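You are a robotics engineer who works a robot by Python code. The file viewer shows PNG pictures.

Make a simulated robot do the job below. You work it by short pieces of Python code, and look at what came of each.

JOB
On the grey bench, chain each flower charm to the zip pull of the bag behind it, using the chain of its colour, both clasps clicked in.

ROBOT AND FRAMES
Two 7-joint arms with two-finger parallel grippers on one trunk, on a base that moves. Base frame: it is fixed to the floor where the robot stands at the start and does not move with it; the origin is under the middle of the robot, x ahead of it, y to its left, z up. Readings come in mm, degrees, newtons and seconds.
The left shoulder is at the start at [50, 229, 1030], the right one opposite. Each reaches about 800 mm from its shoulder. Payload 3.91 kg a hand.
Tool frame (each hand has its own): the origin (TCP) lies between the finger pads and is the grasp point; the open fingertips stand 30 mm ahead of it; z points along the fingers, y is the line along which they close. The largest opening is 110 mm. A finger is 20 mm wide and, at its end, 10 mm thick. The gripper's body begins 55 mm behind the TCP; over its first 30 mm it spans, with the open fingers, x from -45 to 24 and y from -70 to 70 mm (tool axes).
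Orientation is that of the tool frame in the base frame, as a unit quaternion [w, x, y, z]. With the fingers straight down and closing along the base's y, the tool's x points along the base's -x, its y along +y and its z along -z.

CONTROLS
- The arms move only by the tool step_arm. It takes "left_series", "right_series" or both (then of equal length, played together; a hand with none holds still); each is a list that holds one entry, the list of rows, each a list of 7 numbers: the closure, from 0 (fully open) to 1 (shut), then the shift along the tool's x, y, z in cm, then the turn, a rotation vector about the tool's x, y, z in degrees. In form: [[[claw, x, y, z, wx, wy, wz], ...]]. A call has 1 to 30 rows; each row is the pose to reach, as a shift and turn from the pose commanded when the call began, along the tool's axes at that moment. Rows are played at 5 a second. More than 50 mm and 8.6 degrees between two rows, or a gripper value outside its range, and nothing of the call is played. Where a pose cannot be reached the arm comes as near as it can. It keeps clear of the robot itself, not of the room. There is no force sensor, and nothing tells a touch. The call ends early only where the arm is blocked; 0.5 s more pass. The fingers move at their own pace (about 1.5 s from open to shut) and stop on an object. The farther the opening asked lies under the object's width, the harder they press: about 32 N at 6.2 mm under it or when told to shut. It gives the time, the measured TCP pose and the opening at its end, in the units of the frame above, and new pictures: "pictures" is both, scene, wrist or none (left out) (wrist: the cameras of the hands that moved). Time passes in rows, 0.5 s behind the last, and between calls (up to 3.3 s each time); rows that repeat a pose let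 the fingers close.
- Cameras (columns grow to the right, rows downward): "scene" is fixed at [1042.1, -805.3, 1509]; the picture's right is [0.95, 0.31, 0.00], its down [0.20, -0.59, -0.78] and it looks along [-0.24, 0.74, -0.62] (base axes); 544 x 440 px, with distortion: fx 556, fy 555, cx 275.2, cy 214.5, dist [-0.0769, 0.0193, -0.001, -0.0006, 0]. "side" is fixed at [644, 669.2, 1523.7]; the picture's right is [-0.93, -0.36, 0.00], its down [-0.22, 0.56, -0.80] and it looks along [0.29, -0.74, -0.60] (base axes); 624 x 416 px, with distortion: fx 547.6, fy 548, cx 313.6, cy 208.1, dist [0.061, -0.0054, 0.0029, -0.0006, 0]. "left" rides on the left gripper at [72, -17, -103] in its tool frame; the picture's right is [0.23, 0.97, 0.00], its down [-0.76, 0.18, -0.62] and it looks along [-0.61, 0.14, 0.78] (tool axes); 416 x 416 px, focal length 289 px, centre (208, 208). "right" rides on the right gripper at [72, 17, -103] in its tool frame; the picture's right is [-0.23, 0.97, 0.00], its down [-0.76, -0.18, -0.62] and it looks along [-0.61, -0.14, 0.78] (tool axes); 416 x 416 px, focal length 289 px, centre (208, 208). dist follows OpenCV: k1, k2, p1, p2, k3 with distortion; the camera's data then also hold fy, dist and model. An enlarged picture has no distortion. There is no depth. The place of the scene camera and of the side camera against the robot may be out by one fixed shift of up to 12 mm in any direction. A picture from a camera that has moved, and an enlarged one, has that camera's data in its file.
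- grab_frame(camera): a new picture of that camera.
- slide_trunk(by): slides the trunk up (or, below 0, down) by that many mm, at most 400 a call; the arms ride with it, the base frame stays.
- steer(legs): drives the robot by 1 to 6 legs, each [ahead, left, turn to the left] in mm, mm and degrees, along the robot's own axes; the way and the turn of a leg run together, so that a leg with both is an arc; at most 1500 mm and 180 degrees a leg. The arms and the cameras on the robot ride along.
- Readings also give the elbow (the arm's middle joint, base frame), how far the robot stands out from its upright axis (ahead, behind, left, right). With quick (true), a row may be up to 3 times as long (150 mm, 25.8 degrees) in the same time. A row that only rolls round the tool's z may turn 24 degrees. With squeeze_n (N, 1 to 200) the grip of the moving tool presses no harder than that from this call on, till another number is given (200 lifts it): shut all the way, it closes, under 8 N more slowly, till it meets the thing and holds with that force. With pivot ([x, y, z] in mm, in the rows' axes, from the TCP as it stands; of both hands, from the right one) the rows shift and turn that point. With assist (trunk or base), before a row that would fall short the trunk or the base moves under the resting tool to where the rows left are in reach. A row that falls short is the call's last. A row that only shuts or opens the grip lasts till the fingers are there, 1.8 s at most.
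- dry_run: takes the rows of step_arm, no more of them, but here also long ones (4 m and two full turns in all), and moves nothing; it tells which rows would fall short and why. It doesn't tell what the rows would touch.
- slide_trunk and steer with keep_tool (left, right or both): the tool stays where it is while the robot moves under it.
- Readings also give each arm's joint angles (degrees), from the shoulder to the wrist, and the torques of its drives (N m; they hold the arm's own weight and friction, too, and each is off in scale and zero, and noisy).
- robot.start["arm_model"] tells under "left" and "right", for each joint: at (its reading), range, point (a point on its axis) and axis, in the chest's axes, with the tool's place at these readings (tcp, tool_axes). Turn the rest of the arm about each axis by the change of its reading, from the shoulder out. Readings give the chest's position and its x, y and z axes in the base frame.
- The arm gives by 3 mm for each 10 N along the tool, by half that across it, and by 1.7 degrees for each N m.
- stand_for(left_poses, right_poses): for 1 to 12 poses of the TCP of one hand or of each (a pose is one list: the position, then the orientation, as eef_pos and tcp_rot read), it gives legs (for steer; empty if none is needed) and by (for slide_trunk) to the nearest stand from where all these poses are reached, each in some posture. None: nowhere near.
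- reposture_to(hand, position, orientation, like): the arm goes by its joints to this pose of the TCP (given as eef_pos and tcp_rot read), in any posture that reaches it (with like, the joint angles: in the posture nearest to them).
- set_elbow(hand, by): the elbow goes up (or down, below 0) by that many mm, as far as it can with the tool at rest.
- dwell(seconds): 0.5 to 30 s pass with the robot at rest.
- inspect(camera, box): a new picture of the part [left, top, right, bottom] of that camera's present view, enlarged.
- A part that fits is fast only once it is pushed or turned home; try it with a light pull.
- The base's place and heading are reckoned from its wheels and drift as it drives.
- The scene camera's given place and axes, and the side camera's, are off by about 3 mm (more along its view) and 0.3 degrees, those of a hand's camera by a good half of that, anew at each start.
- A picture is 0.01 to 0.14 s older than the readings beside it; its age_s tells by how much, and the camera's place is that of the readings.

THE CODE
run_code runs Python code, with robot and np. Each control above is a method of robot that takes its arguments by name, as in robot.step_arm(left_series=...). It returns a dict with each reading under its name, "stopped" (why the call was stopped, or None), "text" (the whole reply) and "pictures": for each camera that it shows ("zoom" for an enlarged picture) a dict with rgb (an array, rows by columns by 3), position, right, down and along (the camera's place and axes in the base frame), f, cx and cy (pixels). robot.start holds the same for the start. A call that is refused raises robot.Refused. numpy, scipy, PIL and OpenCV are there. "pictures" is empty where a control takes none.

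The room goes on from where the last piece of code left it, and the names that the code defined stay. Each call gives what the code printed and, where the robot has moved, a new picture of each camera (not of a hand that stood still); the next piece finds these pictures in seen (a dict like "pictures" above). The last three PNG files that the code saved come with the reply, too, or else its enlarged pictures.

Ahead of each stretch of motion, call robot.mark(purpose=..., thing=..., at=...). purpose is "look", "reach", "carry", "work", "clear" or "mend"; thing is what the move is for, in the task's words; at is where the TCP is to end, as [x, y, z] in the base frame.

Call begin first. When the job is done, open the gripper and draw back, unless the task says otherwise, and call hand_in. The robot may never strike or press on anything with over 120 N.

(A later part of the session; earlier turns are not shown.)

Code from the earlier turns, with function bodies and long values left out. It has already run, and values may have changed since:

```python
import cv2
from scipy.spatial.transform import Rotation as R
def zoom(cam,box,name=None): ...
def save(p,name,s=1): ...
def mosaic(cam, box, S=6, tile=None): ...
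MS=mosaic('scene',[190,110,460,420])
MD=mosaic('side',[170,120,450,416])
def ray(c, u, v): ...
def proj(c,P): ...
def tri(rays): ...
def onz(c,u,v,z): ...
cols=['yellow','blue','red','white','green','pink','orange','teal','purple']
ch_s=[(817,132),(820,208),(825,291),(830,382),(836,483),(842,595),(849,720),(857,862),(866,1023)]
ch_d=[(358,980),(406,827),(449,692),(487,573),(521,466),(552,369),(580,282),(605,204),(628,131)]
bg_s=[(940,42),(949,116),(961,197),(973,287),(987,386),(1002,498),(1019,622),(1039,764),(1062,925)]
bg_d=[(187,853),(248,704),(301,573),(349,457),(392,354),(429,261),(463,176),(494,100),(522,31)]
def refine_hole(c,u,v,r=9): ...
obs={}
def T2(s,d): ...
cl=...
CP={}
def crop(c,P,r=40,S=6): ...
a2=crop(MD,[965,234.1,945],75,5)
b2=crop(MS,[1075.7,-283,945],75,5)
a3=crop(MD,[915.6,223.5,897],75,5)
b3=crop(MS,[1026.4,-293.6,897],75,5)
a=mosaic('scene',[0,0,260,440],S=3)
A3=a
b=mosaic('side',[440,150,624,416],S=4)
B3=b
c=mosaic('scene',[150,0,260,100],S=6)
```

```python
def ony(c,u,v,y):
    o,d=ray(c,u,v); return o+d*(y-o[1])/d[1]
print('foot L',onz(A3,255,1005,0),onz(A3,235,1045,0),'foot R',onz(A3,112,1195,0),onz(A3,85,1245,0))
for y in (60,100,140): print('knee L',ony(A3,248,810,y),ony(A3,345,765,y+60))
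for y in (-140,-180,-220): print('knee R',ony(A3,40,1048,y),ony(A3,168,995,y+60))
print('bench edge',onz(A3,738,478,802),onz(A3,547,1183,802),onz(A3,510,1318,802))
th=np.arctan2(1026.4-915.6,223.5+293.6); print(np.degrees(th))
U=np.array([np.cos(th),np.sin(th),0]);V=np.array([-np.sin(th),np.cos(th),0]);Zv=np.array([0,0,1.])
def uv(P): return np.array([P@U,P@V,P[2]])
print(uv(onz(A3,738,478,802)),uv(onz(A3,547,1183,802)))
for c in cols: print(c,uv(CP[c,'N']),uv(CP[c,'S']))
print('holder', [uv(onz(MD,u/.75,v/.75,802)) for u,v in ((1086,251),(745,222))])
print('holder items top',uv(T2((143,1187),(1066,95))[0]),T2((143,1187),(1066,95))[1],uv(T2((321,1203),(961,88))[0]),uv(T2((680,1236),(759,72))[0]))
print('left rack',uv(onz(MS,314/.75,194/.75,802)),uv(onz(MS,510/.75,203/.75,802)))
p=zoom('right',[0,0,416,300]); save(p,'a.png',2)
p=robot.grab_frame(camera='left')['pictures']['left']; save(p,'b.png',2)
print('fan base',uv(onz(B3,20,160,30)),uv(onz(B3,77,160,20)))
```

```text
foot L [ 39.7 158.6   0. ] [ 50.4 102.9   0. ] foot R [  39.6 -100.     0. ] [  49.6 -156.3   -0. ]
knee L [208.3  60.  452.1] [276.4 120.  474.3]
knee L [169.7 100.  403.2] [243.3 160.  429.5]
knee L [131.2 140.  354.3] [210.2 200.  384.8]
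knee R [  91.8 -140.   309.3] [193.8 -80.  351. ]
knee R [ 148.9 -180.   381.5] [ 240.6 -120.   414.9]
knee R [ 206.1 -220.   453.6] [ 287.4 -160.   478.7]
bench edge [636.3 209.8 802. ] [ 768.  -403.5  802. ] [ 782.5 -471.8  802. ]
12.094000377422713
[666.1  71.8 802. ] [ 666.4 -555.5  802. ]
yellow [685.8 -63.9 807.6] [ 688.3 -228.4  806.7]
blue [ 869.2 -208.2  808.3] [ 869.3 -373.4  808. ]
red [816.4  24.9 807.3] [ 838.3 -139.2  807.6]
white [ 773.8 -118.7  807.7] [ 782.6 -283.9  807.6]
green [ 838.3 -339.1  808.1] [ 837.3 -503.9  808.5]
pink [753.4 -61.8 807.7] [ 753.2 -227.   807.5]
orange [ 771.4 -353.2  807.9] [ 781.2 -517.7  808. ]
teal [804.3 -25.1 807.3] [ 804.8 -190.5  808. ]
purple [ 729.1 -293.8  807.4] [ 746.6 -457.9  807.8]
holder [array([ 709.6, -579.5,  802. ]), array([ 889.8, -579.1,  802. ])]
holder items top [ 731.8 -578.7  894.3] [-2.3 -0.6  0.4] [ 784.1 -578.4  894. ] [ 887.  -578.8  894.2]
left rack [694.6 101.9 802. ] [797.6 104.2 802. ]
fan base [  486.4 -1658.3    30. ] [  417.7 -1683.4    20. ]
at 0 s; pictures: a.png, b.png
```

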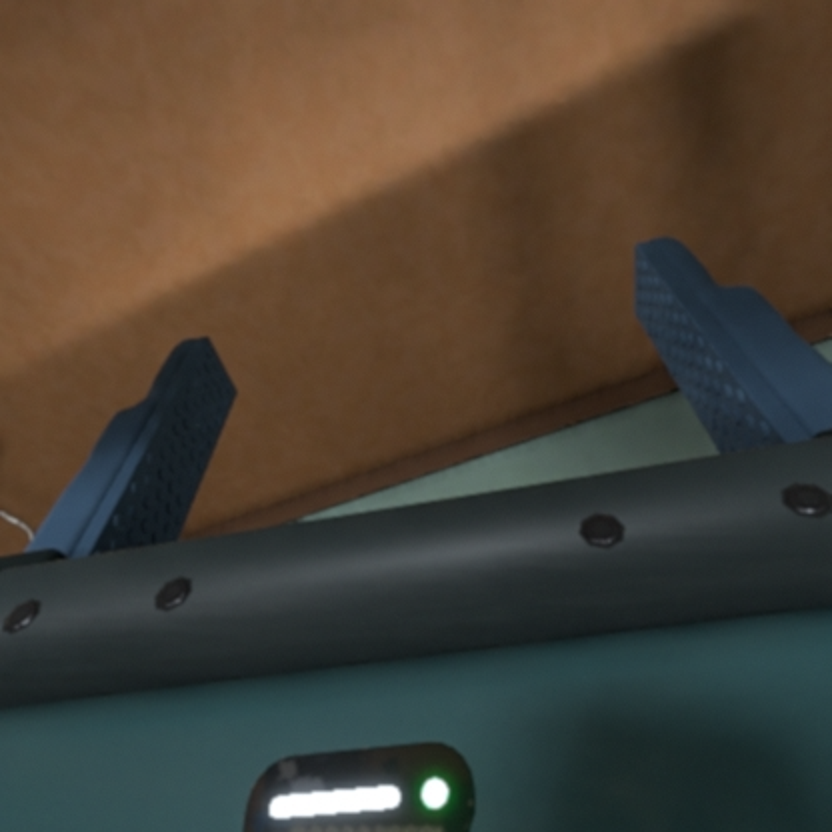

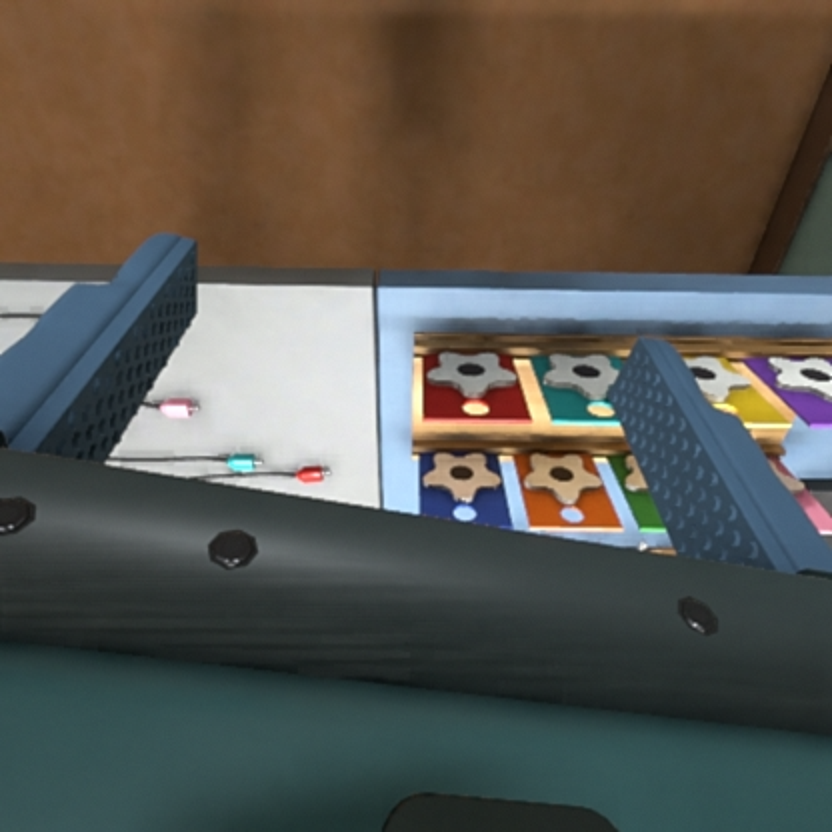

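```python
from scipy.optimize import least_squares
AM=robot.start['arm_model']
def fk(hand,q,full=False):
    m=AM[hand]; Rm=np.eye(3); t=np.zeros(3); pts=[];axs=[]
    for i in range(7):
        p=np.array(m['point'][i]); a=np.array(m['axis'][i]); a=a/np.linalg.norm(a)
        pts.append(Rm@p+t); axs.append(Rm@a)
        Ri=R.from_rotvec(a*np.radians(q[i]-m['at'][i])).as_matrix()
        t=t+Rm@(p-Ri@p); Rm=Rm@Ri
    P=Rm@np.array(m['tcp'])+t; O=Rm@np.array(m['tool_axes']).T
    return (P,O,np.array(pts),np.array(axs)) if full else (P,O)
def ik(hand,P,O,q0,iters=60,mid=0.0):
    m=AM[hand]; lo,hi=np.array(m['range']).T; q=np.array(q0,float)
    for it in range(iters):
        p,o,pts,axs=fk(hand,q,True)
        e=np.r_[(P-p)/200,R.from_matrix(O@o.T).as_rotvec()]
        J=np.vstack([np.cross(axs,p-pts).T/200,axs.T])
        Jp=J.T@np.linalg.inv(J@J.T+1e-3*np.eye(6))
        s=(q-(lo+hi)/2)/((hi-lo)/2)
        dq=Jp@e-(np.eye(7)-Jp@J)@(s**3*mid)*(it<iters-8)
        n=np.abs(dq).max()
        if n>.3: dq*=.3/n
        q=np.clip(q+np.degrees(dq),lo,hi)
    p,o,pts,axs=fk(hand,q,True)
    return q,np.linalg.norm(P-p),np.degrees(R.from_matrix(O@o.T).magnitude()),pts[3]
# orientation from clasp axis a (towards pin) and hand side h (unit, perpendicular to a)
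def ori(a,h,phi=45):
    a=np.array(a,float);a/=np.linalg.norm(a); h=np.array(h,float);h=h-a*(h@a);h/=np.linalg.norm(h)
    s,c=np.sin(np.radians(phi)),np.cos(np.radians(phi))
    z=c*a-s*h; x=s*a+c*h
    return np.column_stack([x,np.cross(z,x),z])
stv=dict(zip(cols,26.6-66.06*np.arange(9)))
def test(u0,v0,dz,assign,verbose=False):
    ch=np.array([u0,v0,1030+dz]); worst=99
    for c,(hand,e) in assign.items():
        sg=1 if e=='N' else -1
        Ps=[(uv(CP[c,e]),ori([0,sg,0],[0,0,1])),(uv(CP[c,e])+[0,0,150],ori([0,sg,0],[0,0,1])),(np.array([830,stv[c],990]),ori([0.1,.3*sg,-1],[-1,0,0])),(np.array([942,stv[c],908]),ori([0,0,-1],[-1,0,0])),(np.array([880,stv[c]-20*sg,825]),ori([0,0,-1],[-1,0,0])),(np.array([992,stv[c],958]),ori([0,0,-1],[-1,0,0]))]
        q=[40,30,-40,80,40,-60,0]
        for P,O in Ps:
            q,ep,er,el=ik(hand,P-22*O[:,2]-ch,O,q,mid=.3,iters=40)
            lo,hi=np.array(AM[hand]['range']).T
            mg=np.minimum(q-lo,hi-q).min() if ep<1 else -ep
            worst=min(worst,mg)
            if verbose: print(c,hand,P.round(),q.round(),round(ep,1),(el+ch).round(),round(mg))
    return worst
assign={'yellow':('left','S'),'blue':('left','S'),'red':('left','S'),'white':('left','S'),'green':('right','N'),'pink':('right','N'),'orange':('right','N'),'teal':('right','N'),'purple':('right','N')}
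for u0 in (300,350,400):
    print(u0,[round(test(u0,-250,dz,assign)) for dz in (0,80,160,230)])
test(350,-250,160,assign,True)
```

```text
300 [8, 10, 5, -1042]
350 [0, 5, 10, 6]
400 [0, -13, 0, 6]
yellow left [ 688. -228.  807.] [  9.  27. -35. 112.  62. -71. 129.] 0.0 [459. 112. 915.] 32
yellow left [ 688. -228.  957.] [ 33.  38. -44. 128.  76. -74. 155.] 0.0 [550. 161. 988.] 16
yellow left [830.  27. 990.] [ 31.  77. -42. 131.  38. -49.  71.] 0.0 [ 454.  278. 1127.] 13
yellow left [942.  27. 908.] [ 42.  50. -50. 102.  30. -62.  46.] 0.0 [ 551.  205. 1039.] 42
yellow left [880.  47. 825.] [ 22.  53. -44. 106.  19. -52.  51.] 0.0 [ 487.  219. 1013.] 38
yellow left [992.  27. 958.] [ 53.  45. -51.  92.  37. -65.  40.] 0.0 [ 592.  186. 1060.] 50
blue left [ 869. -373.  808.] [ 45.  -2. -48.  54.  69. -63. 119.] 0.0 [628. -46. 980.] 21
blue left [ 869. -373.  958.] [ 60.   6. -57.  72.  80. -69. 140.] 0.0 [ 674.   -3. 1045.] 29
blue left [830. -39. 990.] [ 43.  65. -54. 134.  30. -63.  78.] 0.0 [ 508.  253. 1092.] 10
blue left [942. -39. 908.] [ 46.  42. -56. 102.  25. -68.  53.] 0.0 [ 582.  174. 1030.] 42
blue left [880. -19. 825.] [ 25.  44. -48. 107.  12. -61.  55.] 0.0 [509. 184. 984.] 37
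blue left [992. -39. 958.] [ 55.  37. -55.  93.  31. -70.  46.] 0.0 [ 618.  153. 1052.] 45
red left [ 838. -139.  808.] [ 32.  30. -38.  79.  84. -73. 109.] 0.0 [560. 125. 967.] 42
red left [ 838. -139.  958.] [ 53.  43. -52.  94. 100. -73. 127.] 0.0 [ 595.  181. 1057.] 42
red left [ 830. -106.  990.] [ 45.  50. -57. 133.  23. -76.  79.] 0.0 [ 559.  205. 1048.] 11
red left [ 942. -106.  908.] [ 48.  32. -60. 100.  20. -74.  58.] 0.0 [ 610.  130. 1018.] 41
red left [880. -86. 825.] [ 27.  34. -51. 106.   6. -68.  56.] 0.0 [531. 139. 958.] 38
red left [ 992. -106.  958.] [ 57.  28. -58.  91.  26. -74.  51.] 0.0 [ 642.  111. 1047.] 41
white left [ 783. -284.  808.] [ 27.  16. -42.  89.  64. -70. 127.] 0.0 [549.  53. 928.] 39
white left [ 783. -284.  958.] [ 48.  25. -51. 104.  78. -73. 149.] 0.0 [ 620.   98. 1006.] 23
white left [ 830. -172.  990.] [ 49.  36. -63. 129.  17. -86.  82.] 0.0 [ 605.  147. 1027.] 15
white left [ 942. -172.  908.] [ 51.  22. -64.  95.  16. -78.  61.] 0.0 [ 634.   80. 1013.] 37
white left [ 880. -152.  825.] [ 29.  23. -54. 102.  -0. -74.  58.] 0.0 [551.  87. 941.] 41
white left [ 992. -172.  958.] [ 60.  19. -61.  86.  22. -77.  56.] 0.0 [ 663.   62. 1047.] 38
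green right [ 838. -339.  808.] [ 33.  28. -39.  79.  82. -73. 111.] 0.0 [ 565. -614.  964.] 42
green right [ 838. -339.  958.] [ 53.  41. -53.  94.  97. -72. 129.] 0.0 [ 604. -670. 1054.] 43
green right [ 830. -238.  990.] [ 54.  18. -70. 119.  12. -93.  86.] 0.0 [ 647. -559. 1019.] 22
green right [ 942. -238.  908.] [ 55.   8. -69.  84.  13. -81.  66.] 0.0 [ 658. -504. 1019.] 31
green right [ 880. -258.  825.] [ 33.  10. -60.  92.  -6. -78.  62.] 0.0 [ 577. -513.  937.] 33
green right [ 992. -238.  958.] [ 64.   5. -67.  74.  20. -78.  61.] 0.0 [ 683. -488. 1061.] 28
pink right [753. -62. 808.] [ 28.  -5. -49.  78.  48. -66. 136.] 0.0 [ 556. -437.  925.] 18
pink right [753. -62. 958.] [ 44.  -3. -52.  93.  56. -78. 157.] 0.0 [ 624. -449.  976.] 15
pink right [ 830. -304.  990.] [ 50.  31. -65. 127.  15. -88.  83.] 0.0 [ 618. -623. 1021.] 17
pink right [ 942. -304.  908.] [ 52.  19. -65.  93.  15. -79.  63.] 0.0 [ 642. -560. 1013.] 36
pink right [ 880. -324.  825.] [ 30.  20. -56. 100.  -2. -75.  59.] 0.0 [ 558. -567.  937.] 40
pink right [ 992. -304.  958.] [ 61.  15. -63.  83.  21. -78.  57.] 0.0 [ 670. -543. 1050.] 37
orange right [ 771. -353.  808.] [ 22.  36. -36.  96.  81. -70. 116.] 0.0 [ 510. -653.  957.] 45
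orange right [ 771. -353.  958.] [ 47.  51. -51. 110.  97. -68. 135.] 0.0 [ 559. -710. 1057.] 34
orange right [ 830. -370.  990.] [ 47.  44. -59. 132.  21. -80.  80.] 0.0 [ 577. -684. 1038.] 12
orange right [ 942. -370.  908.] [ 49.  29. -61.  99.  18. -76.  59.] 0.0 [ 620. -612. 1015.] 39
orange right [ 880. -390.  825.] [ 27.  30. -52. 105.   3. -71.  57.] 0.0 [ 538. -620.  950.] 39
orange right [ 992. -370.  958.] [ 58.  25. -59.  89.  25. -76.  53.] 0.0 [ 651. -593. 1046.] 39
teal right [804. -25. 807.] [ 41. -12. -53.  56.  58. -58. 131.] 0.0 [ 605. -400.  970.] 11
teal right [804. -25. 957.] [ 55.  -7. -58.  74.  65. -69. 152.] 0.0 [ 657. -424. 1025.] 16
teal right [ 830. -436.  990.] [ 45.  60. -56. 134.  27. -68.  79.] 0.0 [ 528. -738. 1076.] 10
teal right [ 942. -436.  908.] [ 47.  38. -58. 102.  23. -70.  55.] 0.0 [ 593. -659. 1025.] 42
teal right [ 880. -456.  825.] [ 25.  40. -49. 107.  10. -64.  55.] 0.0 [ 517. -668.  974.] 37
teal right [ 992. -436.  958.] [ 56.  34. -56.  92.  29. -72.  48.] 0.0 [ 627. -638. 1050.] 43
purple right [ 729. -294.  807.] [ 16.  30. -37. 105.  69. -70. 125.] 0.0 [ 490. -624.  931.] 39
purple right [ 729. -294.  957.] [ 41.  43. -49. 120.  85. -69. 148.] 0.0 [ 565. -681. 1022.] 24
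purple right [ 830. -502.  990.] [ 36.  73. -46. 132.  34. -55.  74.] 0.0 [ 473. -771. 1112.] 12
purple right [ 942. -502.  908.] [ 43.  47. -52. 102.  28. -64.  49.] 0.0 [ 562. -694. 1036.] 42
purple right [ 880. -522.  825.] [ 23.  50. -45. 107.  16. -56.  53.] 0.0 [ 495. -707. 1002.] 37
purple right [ 992. -502.  958.] [ 54.  42. -52.  93.  35. -67.  42.] 0.0 [ 601. -675. 1057.] 48
at 0 s; pictures: none, as the robot has not moved
```

```python
B=np.column_stack([U,V,Zv])   # bench axes in the camera world
def Q2M(q): return R.from_quat([q[1],q[2],q[3],q[0]]).as_matrix()
def show(r,h=None):
    print('stopped',r['stopped'],'t',r['time_s'])
    for k in r:
        if k in('text','pictures','stopped','time_s','arm_model'): continue
        if h is None or k.startswith(h) or k.startswith('chest p'): print(' ',k,r[k])
tgt=B@np.array([330,-245,0])
robot.mark(purpose='reach',thing='white chain on the grey bench',at=[float(x) for x in (tgt+B@np.array([542,220,1165])).round()])
r=robot.slide_trunk(by=140)
a=R.from_euler('z',-6.05,degrees=True).apply(tgt)/0.998
r=robot.steer(legs=[[float(a[0]),float(a[1]),12.1]])
show(r); print(r['text'][:300]); LAST=r
```

```text
stopped None t 4.9
  left_eef_pos [851.6, 174.3, 1164.9]
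  left_tcp_rot [0.0, -0.111, 0.994, 0.0]
  left_width 110.2
  left_joint angles [101.2, 31.6, -72.5, 68.9, 90.9, -115.2, 39.0]
  left_joint torques [13.08, -0.8, 5.75, -0.2, 0.2, 0.08, 0.03]
  left_elbow [600.0, 275.3, 1225.0]
  right_eef_pos [814.6, -267.5, 1106.6]
  right_tcp_rot [-0.001, -0.113, 0.994, 0.0]
  right_width 110.1
  right_joint angles [87.4, 46.3, -61.9, 110.7, 98.1, -115.1, 65.7]
  right_joint torques [16.25, 0.01, 5.17, -0.09, -0.09, 0.15, 0.04]
  right_elbow [743.1, -531.5, 1164.7]
  trunk travel left (down, up) [-387.0, 116.0]
  robot x, y, heading [375.2, -158.4, 13.0]
  stands out [589.0, 295.0, 446.0, 511.0]
  chest position [373.2, -159.8, 1166.4]
  chest axes [[0.975, 0.2224, 0.0005], [-0.2224, 0.975, -0.0004], [-0.0006, 0.0003, 1.0]]
time_s: 4.9
left_eef_pos: [851.6, 174.3, 1164.9]
left_tcp_rot: [0.0, -0.111, 0.994, 0.0]
left_width: 110.2
left_joint angles: [101.2, 31.6, -72.5, 68.9, 90.9, -115.2, 39.0]
left_joint torques: [13.08, -0.8, 5.75, -0.2, 0.2, 0.08, 0.03]
left_elbow: [600.0, 275.3, 1225.0]
right_eef_pos: [814.6, -267.5
at 5 s; pictures: scene, right, left, side
```

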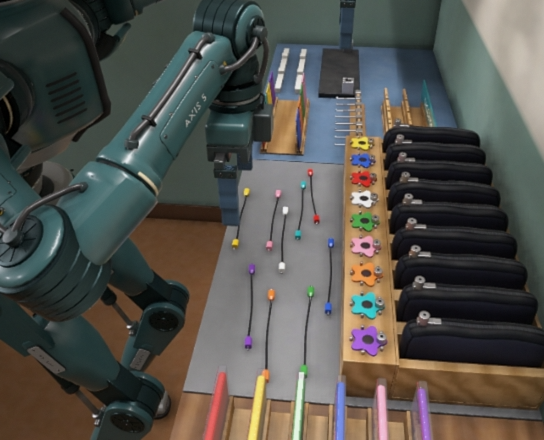

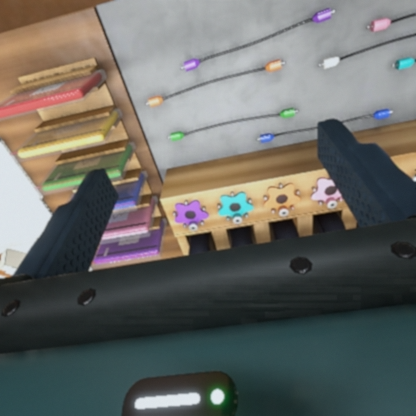

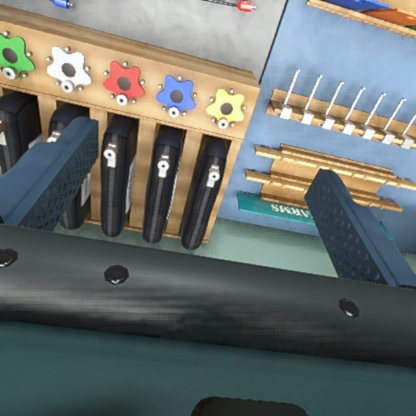

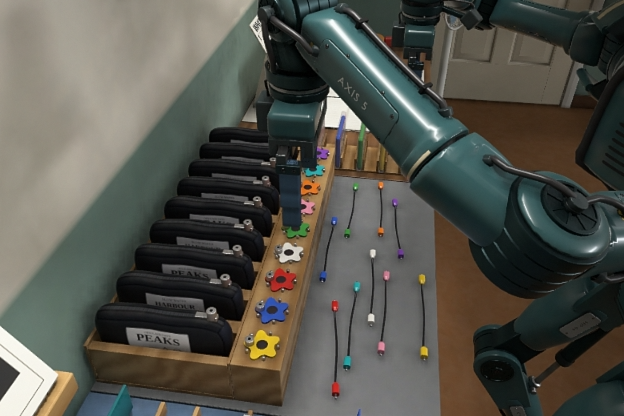

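```python
def pose(r,h): return np.array(r[h+'_eef_pos'],float),Q2M(r[h+'_tcp_rot'])
ML=mosaic('left',[0,0,416,260],S=4); MR=mosaic('right',[0,0,416,280],S=4)
P_L0,O_L0=pose(LAST,'left'); P_R0,O_R0=pose(LAST,'right')
for M,P,O in((ML,P_L0,O_L0),(MR,P_R0,O_R0)):
    print(O.T@(M['position']-P),(O.T@M['right']*1000),O.T@M['along']*1000)
save(ML,'a.png',.9); save(MR,'b.png',.9)
def box_around(cam,P,r):
    base=robot.start['pictures'][cam]
    u,v=proj(base,P); return [u-r,v-r,u+r,v+r]
tipL=[P_L0+O_L0@np.array([0,s*55,25]) for s in(1,-1)]; tipR=[P_R0+O_R0@np.array([0,s*55,25]) for s in(1,-1)]
MS1=mosaic('scene',[190,0,390,260]); MD1=mosaic('side',[250,40,460,260])
ims=[];FC=[]
for M,P,O in ((MS1,P_R0,O_R0),(MD1,P_L0,O_L0),(MD1,P_R0,O_R0),(MS1,P_L0,O_L0)):
    for s in (1,-1):
        c=crop(M,P+O@np.array([0,s*55,25]),100,2); FC.append(c)
        im=c['rgb'].copy(); im=np.clip(im*1.6,0,255).astype(np.uint8)
        for x in(10,-10):
            for y in (55,65):
                u,v=proj(c,P+O@np.array([x,s*y,30])); cv2.circle(im,(int(u),int(v)),2,(255,0,0),-1)
        ims.append(im)
save(np.vstack([np.hstack(ims[:4]),np.hstack(ims[4:])]),'c.png')
```

```text
[  72.6  -17.4 -102.7] [229.6 973.3   0.6] [-606.7  142.7  782.1]
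[  73.2   17.7 -103.7] [-231.   973.     1.9] [-607.1 -145.6  781.2]
at 5 s; pictures: a.png, b.png, c.png
```

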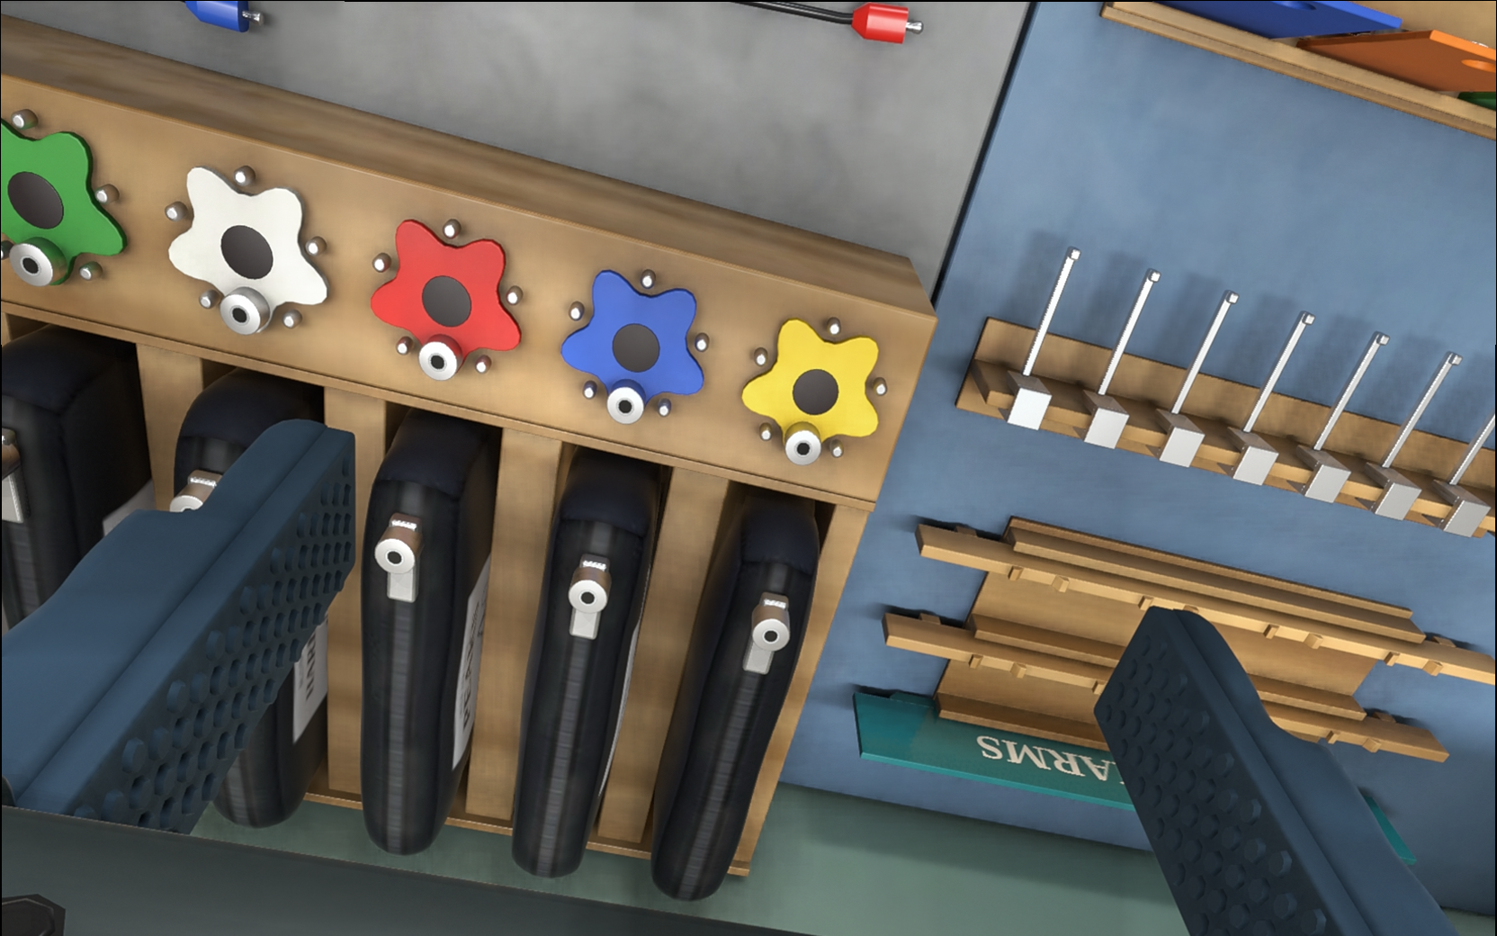

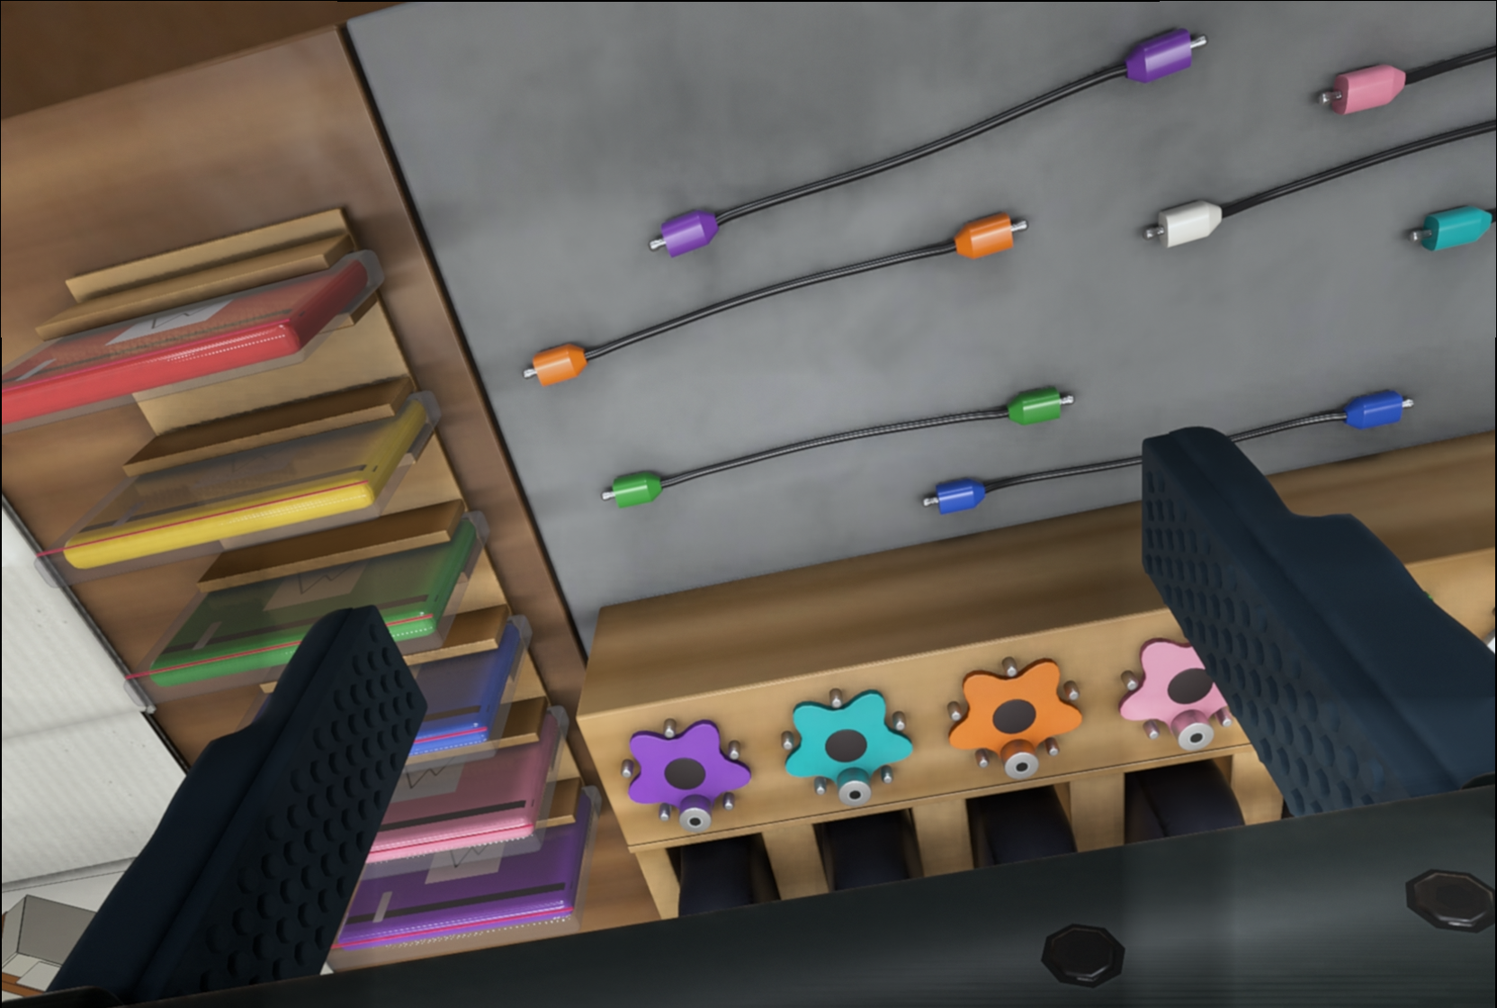

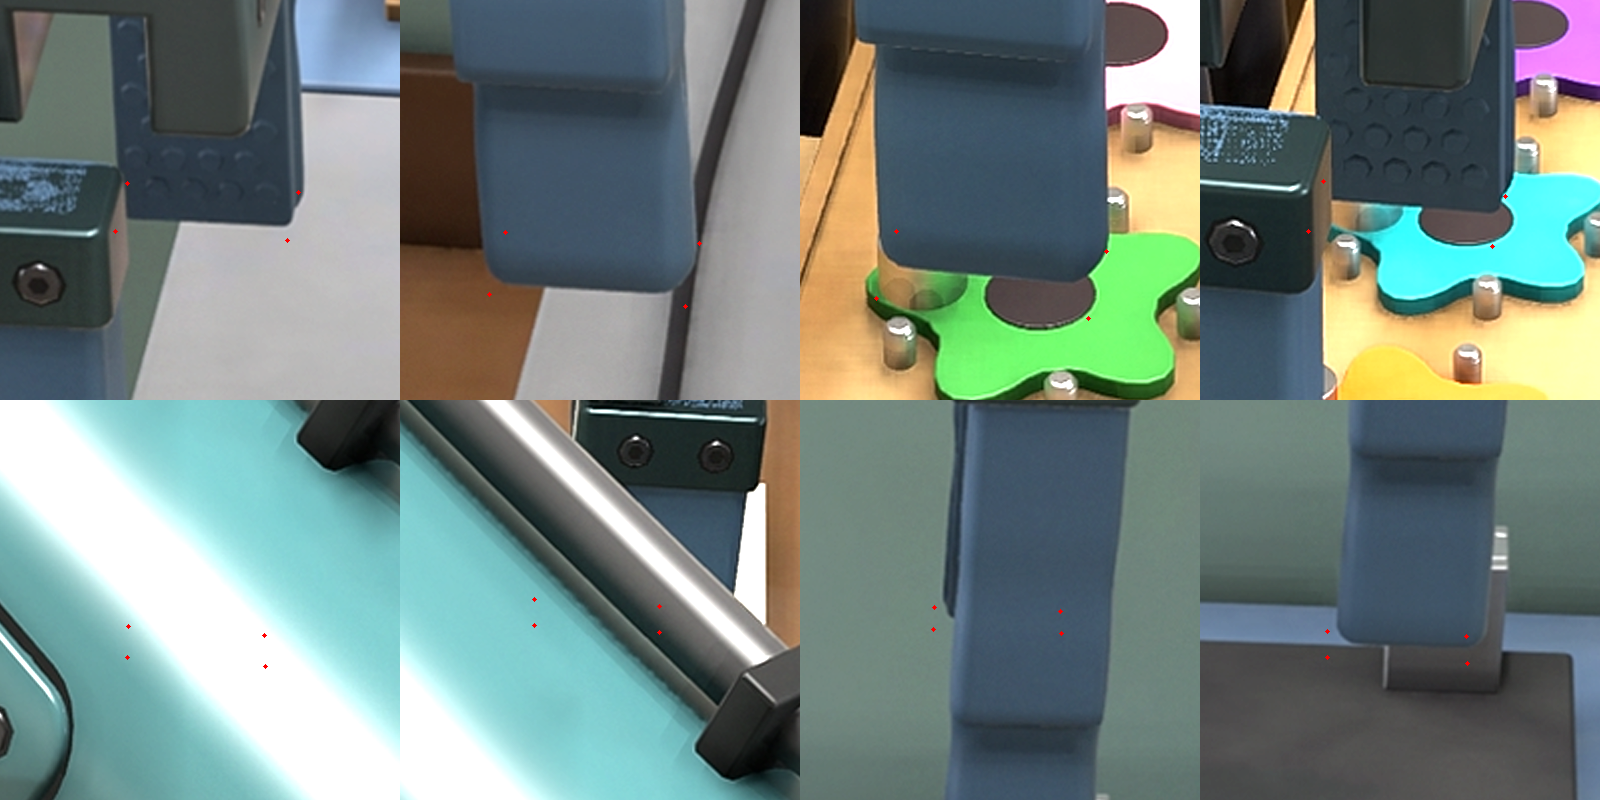

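```python
def gam(im,g=0.6): return (255*(im/255.)**g).astype(np.uint8)
def ticks(im,step=50):
    im=im.copy()
    for x in range(0,im.shape[1],step):
        cv2.line(im,(x,0),(x,6),(255,255,0),1)
    for y in range(0,im.shape[0],step):
        cv2.line(im,(0,y),(6,y),(255,255,0),1)
    return im
PZ={}; ims=[]
for h,M,P,O in(('left',ML,P_L0,O_L0),('right',MR,P_R0,O_R0)):
    for s in(-1,1):
        u,v=proj(M,P+O@np.array([0,s*55,30]))/4
        z=zoom(h,[u-34,v-34,u+35,v+35]); PZ[h,s]=z
        im=cv2.resize(gam(z['rgb']),None,fx=1.5,fy=1.5,interpolation=cv2.INTER_CUBIC)
        for x in(10,-10):
            for zz in (30,20,10):
                a=proj(z,P+O@np.array([x,s*55.1,zz]))*1.5; cv2.circle(im,(int(a[0]),int(a[1])),2,(255,0,0),-1)
        ims.append(im)
save(np.vstack([np.hstack(ims[:2]),np.hstack(ims[2:])]),'a.png'); print(ims[0].shape)
```

```text
(624, 624, 3)
at 5 s; pictures: a.png
```

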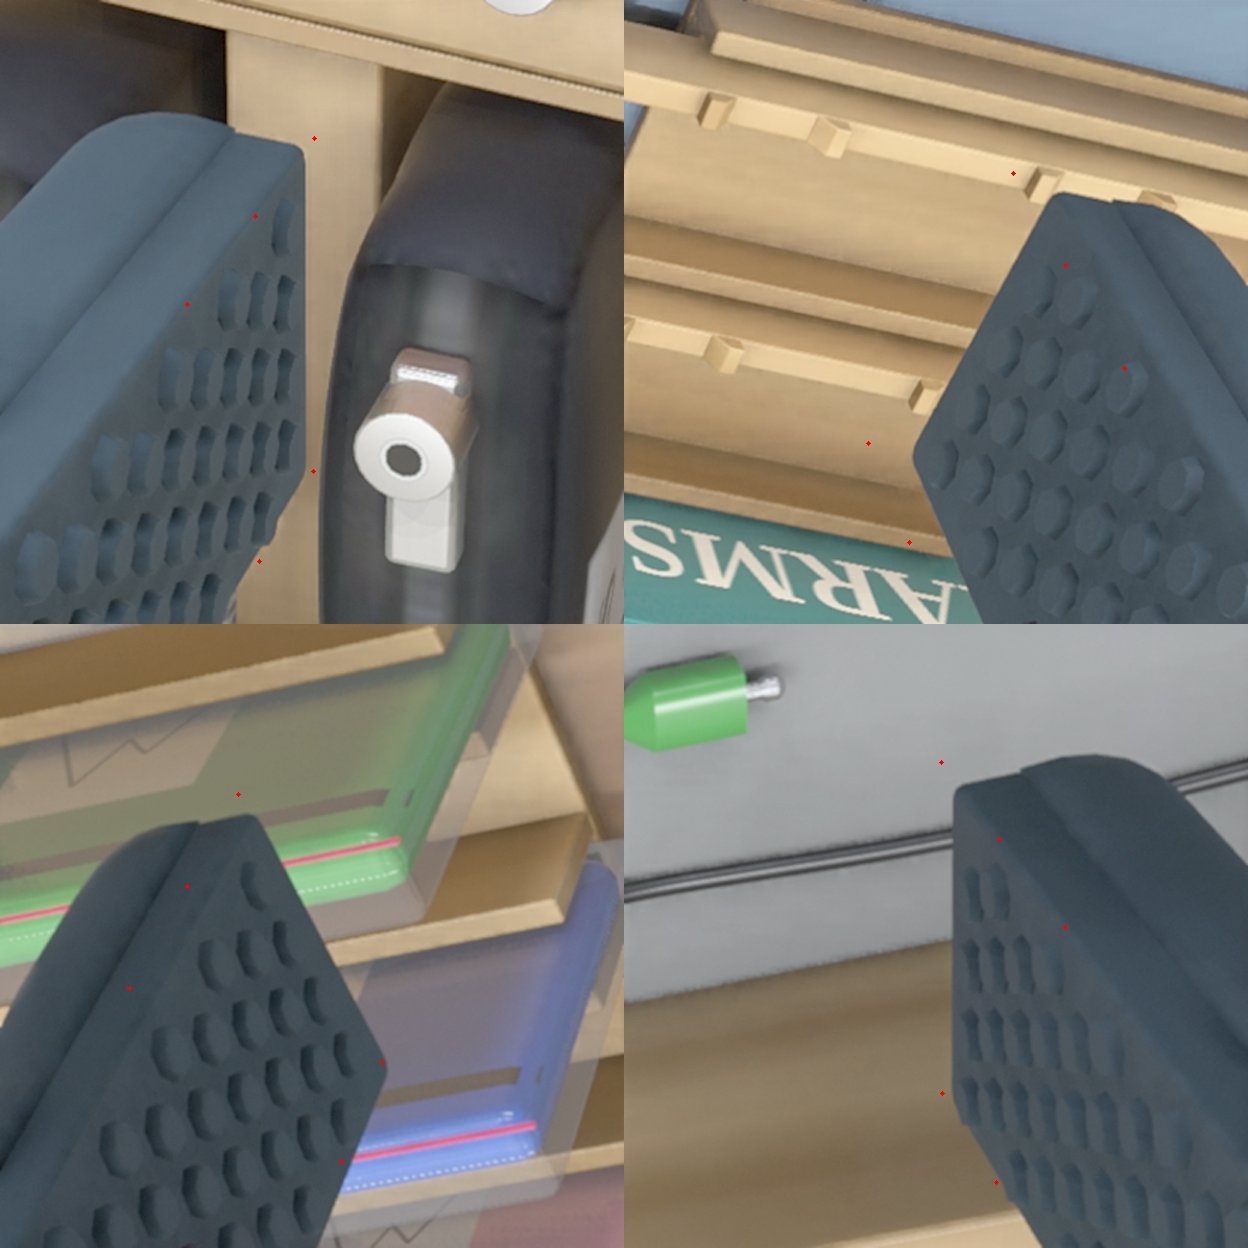

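```python
def camR(c): 
    M=np.column_stack([c['right'],c['down'],c['along']]); u,s,vt=np.linalg.svd(M); return u@vt
def setpose(c,p,Rm):
    d=dict(c); d.update(position=np.array(p),right=Rm[:,0],down=Rm[:,1],along=Rm[:,2]); return d
def adj(c,x):  # x: shift (world), rotvec deg (world)
    return setpose(c,c['position']+x[:3],R.from_rotvec(np.radians(x[3:6])).as_matrix()@camR(c))
wl={('charm','green'):(30,266),('charm','white'):(240,315),('charm','red'):(437,362),('charm','blue'):(625,407),('charm','yellow'):(803,449),('bag','red'):(394,557),('bag','blue'):(588,597),('bag','yellow'):(770,636)}
wr={('charm','purple'):(695,821),('charm','teal'):(855,794),('charm','orange'):(1021,766),('charm','pink'):(1196,737)}
oL={k:refine_hole(ML,v[0]/.9,v[1]/.9,10)[:2] for k,v in wl.items()}
oR={k:refine_hole(MR,v[0]/.9,v[1]/.9,9)[:2] for k,v in wr.items()}
padobs={('left',-1):[(305,147),(305,480)],('left',1):[(1057-624,191),(911-624,457)],('right',-1):[(255,812-624),(389,1070-624)],('right',1):[(953-624,786-624),(953-624,1104-624)]}
def nominal(h):
    s=-1 if h=='left' else 1
    ang=np.arctan2(17,72.)  # refined below from the given axes
    M,P,O=(ML,P_L0,O_L0) if h=='left' else (MR,P_R0,O_R0)
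    return np.array([72.3,17.*s,-103.]),O.T@camR(M)
# fixed cam -> S (bench) frame bundle; S: charm row at u=942, yellow v=26.6, z=900.5
def sockS(k,x):
    i=cols.index(k[1]); p=np.array([942,26.6-x[0]*i,900.5])
    return p+(np.array([x[1],x[2],x[3]]) if k[0]=='bag' else 0)
# extra common points (shelf corners, charm centres, clasps) for conditioning
extra=[((703,114),(498,1119)),((692,1133),(741,125))]+[cl[c][e] for c in cols for e in 'NS' if (c,e) not in(('orange','S'),('green','S'))]
def res(x,det=False):
    cs=adj(MS,x[0:6]); cd=adj(MD,x[6:12]); g=x[12:16]; out=[]
    for k,(a,b) in obs.items():
        P=B@sockS(k,g); out+=list((proj(cs,P)-a)/0.4)+list((proj(cd,P)-b)/0.4)
    for s,d in extra:
        P,e=tri([ray(cs,s[0]/.75,s[1]/.75),ray(cd,d[0]/.75,d[1]/.75)]); out.append(e[0]@U/0.4)
    out+=list(x[0:3]/3)+list(x[3:6]/.2)+list(x[6:9]/3)+list(x[9:12]/.2)
    return np.array(out)
s=least_squares(res,np.r_[np.zeros(12),66,50.4,0,50.3]); np.set_printoptions(precision=2)
print(s.x,np.abs(s.fun[:72]).max()*.4,np.std(s.fun[:72])*.4,s.fun[72:90]*.4)
XF={'scene':s.x[:6],'side':s.x[6:12]}; G=s.x[12:16]
SOCK={k:sockS(k,G) for k in obs}
def toS(c):  # world(camera) -> S frame
    return setpose(c,B.T@c['position'],B.T@camR(c))
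def fixS(c,cam): return toS(adj(c,XF[cam]))
MSs,MDs=fixS(MS,'scene'),fixS(MD,'side')
def T2s(s,d): return tri([ray(MSs,s[0]/.75,s[1]/.75),ray(MDs,d[0]/.75,d[1]/.75)])
CS={(c,e):T2s(*cl[c][e])[0] for c in cols for e in 'NS'}
for c in cols: print(c,CS[c,'N'],CS[c,'S'])
print(T2s((703,114),(498,1119))[0],T2s((692,1133),(741,125))[0])
print({k:v for k,v in oL.items()})
```

```text
[-1.47 -1.69 -0.48  0.03  0.11 -0.06  1.07 -0.78 -1.04 -0.01 -0.05  0.04 66.12 50.47  0.11 50.27] 0.30064064084376696 0.10920532251769602 [ 0.01  0.15 -0.24  0.23 -0.04 -0.13  0.06  0.12  0.07  0.12  0.05  0.05  0.28  0.07  0.07  0.28 -0.12  0.09]
yellow [685.74 -64.47 808.  ] [ 688.23 -229.05  806.93]
blue [ 869.07 -208.51  808.33] [ 869.11 -373.77  807.87]
red [816.29  24.48 807.67] [ 838.11 -139.56  807.68]
white [ 773.7  -119.14  807.94] [ 782.5  -284.41  807.72]
green [ 838.08 -339.49  808.02] [ 837.07 -504.47  808.39]
pink [753.31 -62.32 808.  ] [ 753.09 -227.51  807.63]
orange [ 771.22 -353.73  807.93] [ 781.   -518.28  808.01]
teal [804.22 -25.52 807.59] [ 804.66 -190.94  808.14]
purple [ 728.96 -294.39  807.52] [ 746.5  -458.54  807.89]
[889.89  61.31 886.33] [ 890.57 -538.    886.53]
{('charm', 'green'): (np.float64(33.811004784689), np.float64(295.2368421052632)), ('charm', 'white'): (np.float64(266.3385416666667), np.float64(350.25)), ('charm', 'red'): (np.float64(486.3032786885246), np.float64(402.4672131147541)), ('charm', 'blue'): (np.float64(694.9939024390244), np.float64(451.9512195121951)), ('charm', 'yellow'): (np.float64(892.987012987013), np.float64(498.87012987012986)), ('bag', 'red'): (np.float64(438.5248447204969), np.float64(619.5186335403727)), ('bag', 'blue'): (np.float64(653.3322147651006), np.float64(664.4194630872483)), ('bag', 'yellow'): (np.float64(856.9296296296296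), np.float64(706.8407407407408))}
at 5 s; pictures: none, as the robot has not moved
```

```python
from scipy.spatial import ConvexHull
from scipy.ndimage import map_coordinates, gaussian_filter
DIM=dict(w=5.5,rc=3.0,Lb=15.,Lt=6.,wt=2.2,lb=6.3,rb=1.8)
def rsq(w,rc,n=6):
    pts=[]
    for k in range(4):
        cx,cy=[(1,1),(-1,1),(-1,-1),(1,-1)][k]
        for t in np.linspace(0,np.pi/2,n):
            a=t+k*np.pi/2; pts.append((cx*(w-rc)+rc*np.cos(a),cy*(w-rc)+rc*np.sin(a)))
    return np.array(pts)
def claspPts(D=None):
    D=D or DIM; a=rsq(D['w'],D['rc']); b=a*D['wt']/D['w']; n=len(a)
    return np.vstack([np.c_[a,np.zeros(n)],np.c_[a,np.full(n,-D['Lb'])],np.c_[b,np.full(n,-D['Lb']-D['Lt'])]])
# clasp pose: F (face centre), C (3x3, z towards the pin)
def sil(c,F,C,D=None,step=0.7):
    X=claspPts(D); p=proj(c,X@C.T+F); h=ConvexHull(p).vertices
    sc=c['f']/((F-c['position'])@c['along']); out=[]
    for i,j in zip(h,np.roll(h,-1)):
        e=p[j]-p[i]; L=np.linalg.norm(e)
        if L<1e-6: continue
        n=np.array([e[1],-e[0]])/L; k=int(L/sc/step+.6)
        for t in (np.arange(k)+.5)/max(k,1): out.append((i,j,t,n[0],n[1]))
    return np.array(out),sc
def sample(img,xy):
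    return np.stack([map_coordinates(img[...,k],[xy[...,1]-.5,xy[...,0]-.5],order=1,mode='nearest') for k in range(img.shape[2])],-1)
def feat(c,col):
    key='_f'+col
    if key not in c:
        im=gaussian_filter(c['rgb'].astype(np.float32),(0.7,0.7,0)); r,g,b=im[...,0],im[...,1],im[...,2]
        f={'red':r-(g+b)/2,'orange':(r-b)+0.5*(r-g)*1.0,'yellow':(r+g)/2-b,'green':g-(r+b)/2,'teal':(g+b)/2-r,'blue':b-(r+g)/2,'purple':(r+b)/2-g,'pink':r-g+0.3*(b-g),'white':np.minimum(np.minimum(r,g),b)}[col]
        c[key]=f[...,None]
    return c[key]
def edges(c,col,F,C,rng,D=None,vis=None):
    S_,sc=sil(c,F,C,D); X=claspPts(D)@C.T+F
    i,j,t=S_[:,0].astype(int),S_[:,1].astype(int),S_[:,2:3]; n=S_[:,3:5]
    W=X[i]*(1-t)+X[j]*t; p=proj(c,W)
    ds=np.arange(-rng*sc-2,rng*sc+2.01,.5)
    pr=sample(feat(c,col),p[:,None]+n[:,None]*ds[None,:,None])[...,0]
    g=-(pr[:,4:]-pr[:,:-4]); dd=ds[2:-2]
    k=np.argmax(g,1); gm=g[np.arange(len(k)),k]
    off=np.zeros(len(k))
    for a in range(len(k)):
        lo,hi=max(0,k[a]-4),min(len(dd),k[a]+5); w=np.clip(g[a,lo:hi]-0.5*gm[a],0,None)+1e-9; off[a]=(w@dd[lo:hi])/w.sum()
    H,Wd=c['rgb'].shape[:2]
    ok=(gm>max(4,0.25*np.percentile(gm,75)))&(k>0)&(k<len(dd)-1)&(p[:,0]>3)&(p[:,0]<Wd-3)&(p[:,1]>3)&(p[:,1]<H-3)
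    if vis is not None: ok&=vis(c,W)
    return i[ok],j[ok],t[ok],n[ok],(p+n*off[:,None])[ok],sc
def fitclasp(cams,col,F,C,prior=(3,3,3,8,8,8),rngs=(2.5,1.5,.8,.5),vis=None,extra=None,D=None,sig=0.15):
    F0,C0=np.array(F,float),np.array(C,float); x=np.zeros(6); X0=claspPts(D); pv=np.array([0,0,-7.5])
    def P(x):
        C=C0@R.from_rotvec(np.radians(x[3:])).as_matrix(); return F0+C0@(pv+x[:3])-C@pv,C
    for rng in rngs:
        F,C=P(x); E=[edges(c,col,F,C,rng,D,vis) for c in cams]
        def res(x):
            F,C=P(x); X=X0@C.T+F; o=[]
            for c,(i,j,t,n,q,sc) in zip(cams,E):
                r=((proj(c,X[i]*(1-t)+X[j]*t)-q)*n).sum(1)/sc/sig
                o.append(np.sign(r)*np.sqrt(np.log1p(r*r))*0.5)
            o.append(x/np.array(prior))
            if extra: o.append(np.array(extra(F,C)))
            return np.concatenate(o)
        s=least_squares(res,x); x=s.x
    F,C=P(x); return F,C,E
def drawclasp(c,F,C,im=None,colr=(255,255,0),E=None,k=1):
    im=c['rgb'].copy() if im is None else im
    p=proj(c,claspPts()@C.T+F)*k; h=p[ConvexHull(p).vertices]
    cv2.polylines(im,[((h-.5)*16).astype(np.int32)],True,colr,1,cv2.LINE_AA,4)
    b=F+C[:,2]*DIM['lb']; q=proj(c,b)*k; d=b-c['position']; r=k*DIM['rb']*c['f']/(d@c['along'])
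    cv2.circle(im,tuple(((q-.5)*16).astype(int).tolist()),int(r*16),colr,1,cv2.LINE_AA,4)
    return im
def benchC(a):
    a=np.array(a,float);a/=np.linalg.norm(a); x=np.array([0,0,1.]); return np.column_stack([x,np.cross(a,x),a])
CL={}
for c in cols:
    for e,o in('NS','SN'):
        a=CS[c,e]-CS[c,o]; a[2]=0; C=benchC(a); F=CS[c,e]+C[:,2]*8.5
        F,C,E=fitclasp([MSs,MDs],c,F,C,prior=(3,3,3,10,2,2),rngs=(2.5,2,1.5,.8,.5))
        CL[c,e]=(F,C); print(c,e,F,C[:,2],C[:,0],[len(x[0]) for x in E])
ims=[]
for k in (('white','S'),('white','N'),('red','N'),('purple','S')):
    F,C=CL[k]
    ims.append(np.vstack([drawclasp(cc,F,C) for cc in (crop(MSs,F-C[:,2]*6,70,2.5),crop(MDs,F-C[:,2]*6,70,2.5))]))
save(np.hstack(ims),'a.png')
```

```text
yellow N [685.06 -54.8  805.89] [-0.02  1.    0.  ] [ 0.06 -0.    1.  ] [61, 68]
yellow S [ 688.31 -237.62  805.97] [ 0.02 -1.    0.01] [0.07 0.01 1.  ] [62, 59]
blue N [ 868.89 -200.09  806.6 ] [-0.    1.    0.02] [-0.07 -0.02  1.  ] [58, 67]
blue S [ 869.36 -382.64  806.58] [ 0.01 -1.    0.02] [-0.07  0.02  1.  ] [69, 57]
red N [815.23  32.88 806.88] [-0.11  0.99 -0.01] [0.03 0.02 1.  ] [50, 59]
red S [ 839.05 -148.24  807.84] [ 0.12 -0.99  0.05] [0.04 0.06 1.  ] [63, 59]
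white N [ 773.03 -110.32  806.21] [-0.05  1.    0.01] [ 0.05 -0.    1.  ] [55, 55]
white S [ 782.64 -293.32  805.72] [ 0.04 -1.   -0.05] [ 0.06 -0.05  1.  ] [58, 61]
green N [ 837.74 -330.29  808.07] [-0.02  1.    0.06] [ 0.03 -0.06  1.  ] [59, 70]
green S [ 837.04 -513.86  806.35] [ 0.01 -1.    0.01] [0.02 0.01 1.  ] [62, 54]
pink N [753.1  -54.26 806.82] [-0.  1. -0.] [0.04 0.   1.  ] [61, 66]
pink S [ 753.27 -236.85  807.47] [ 0.01 -1.    0.03] [0.05 0.03 1.  ] [72, 56]
orange N [ 770.49 -344.88  807.77] [-0.06  1.    0.05] [ 0.06 -0.05  1.  ] [59, 70]
orange S [ 780.93 -528.26  806.16] [ 0.04 -1.   -0.  ] [ 0.05 -0.    1.  ] [55, 61]
teal N [803.92 -17.47 806.92] [-0.02  1.    0.01] [-0.05 -0.01  1.  ] [56, 64]
teal S [ 805.07 -199.13  806.42] [ 0.03 -1.    0.02] [-0.02  0.02  1.  ] [63, 59]
purple N [ 728.15 -285.08  807.55] [-0.11  0.99  0.05] [ 0.07 -0.04  1.  ] [57, 65]
purple S [ 747.23 -466.69  806.69] [ 0.11 -0.99 -0.03] [ 0.06 -0.02  1.  ] [61, 55]
at 5 s; pictures: a.png
```

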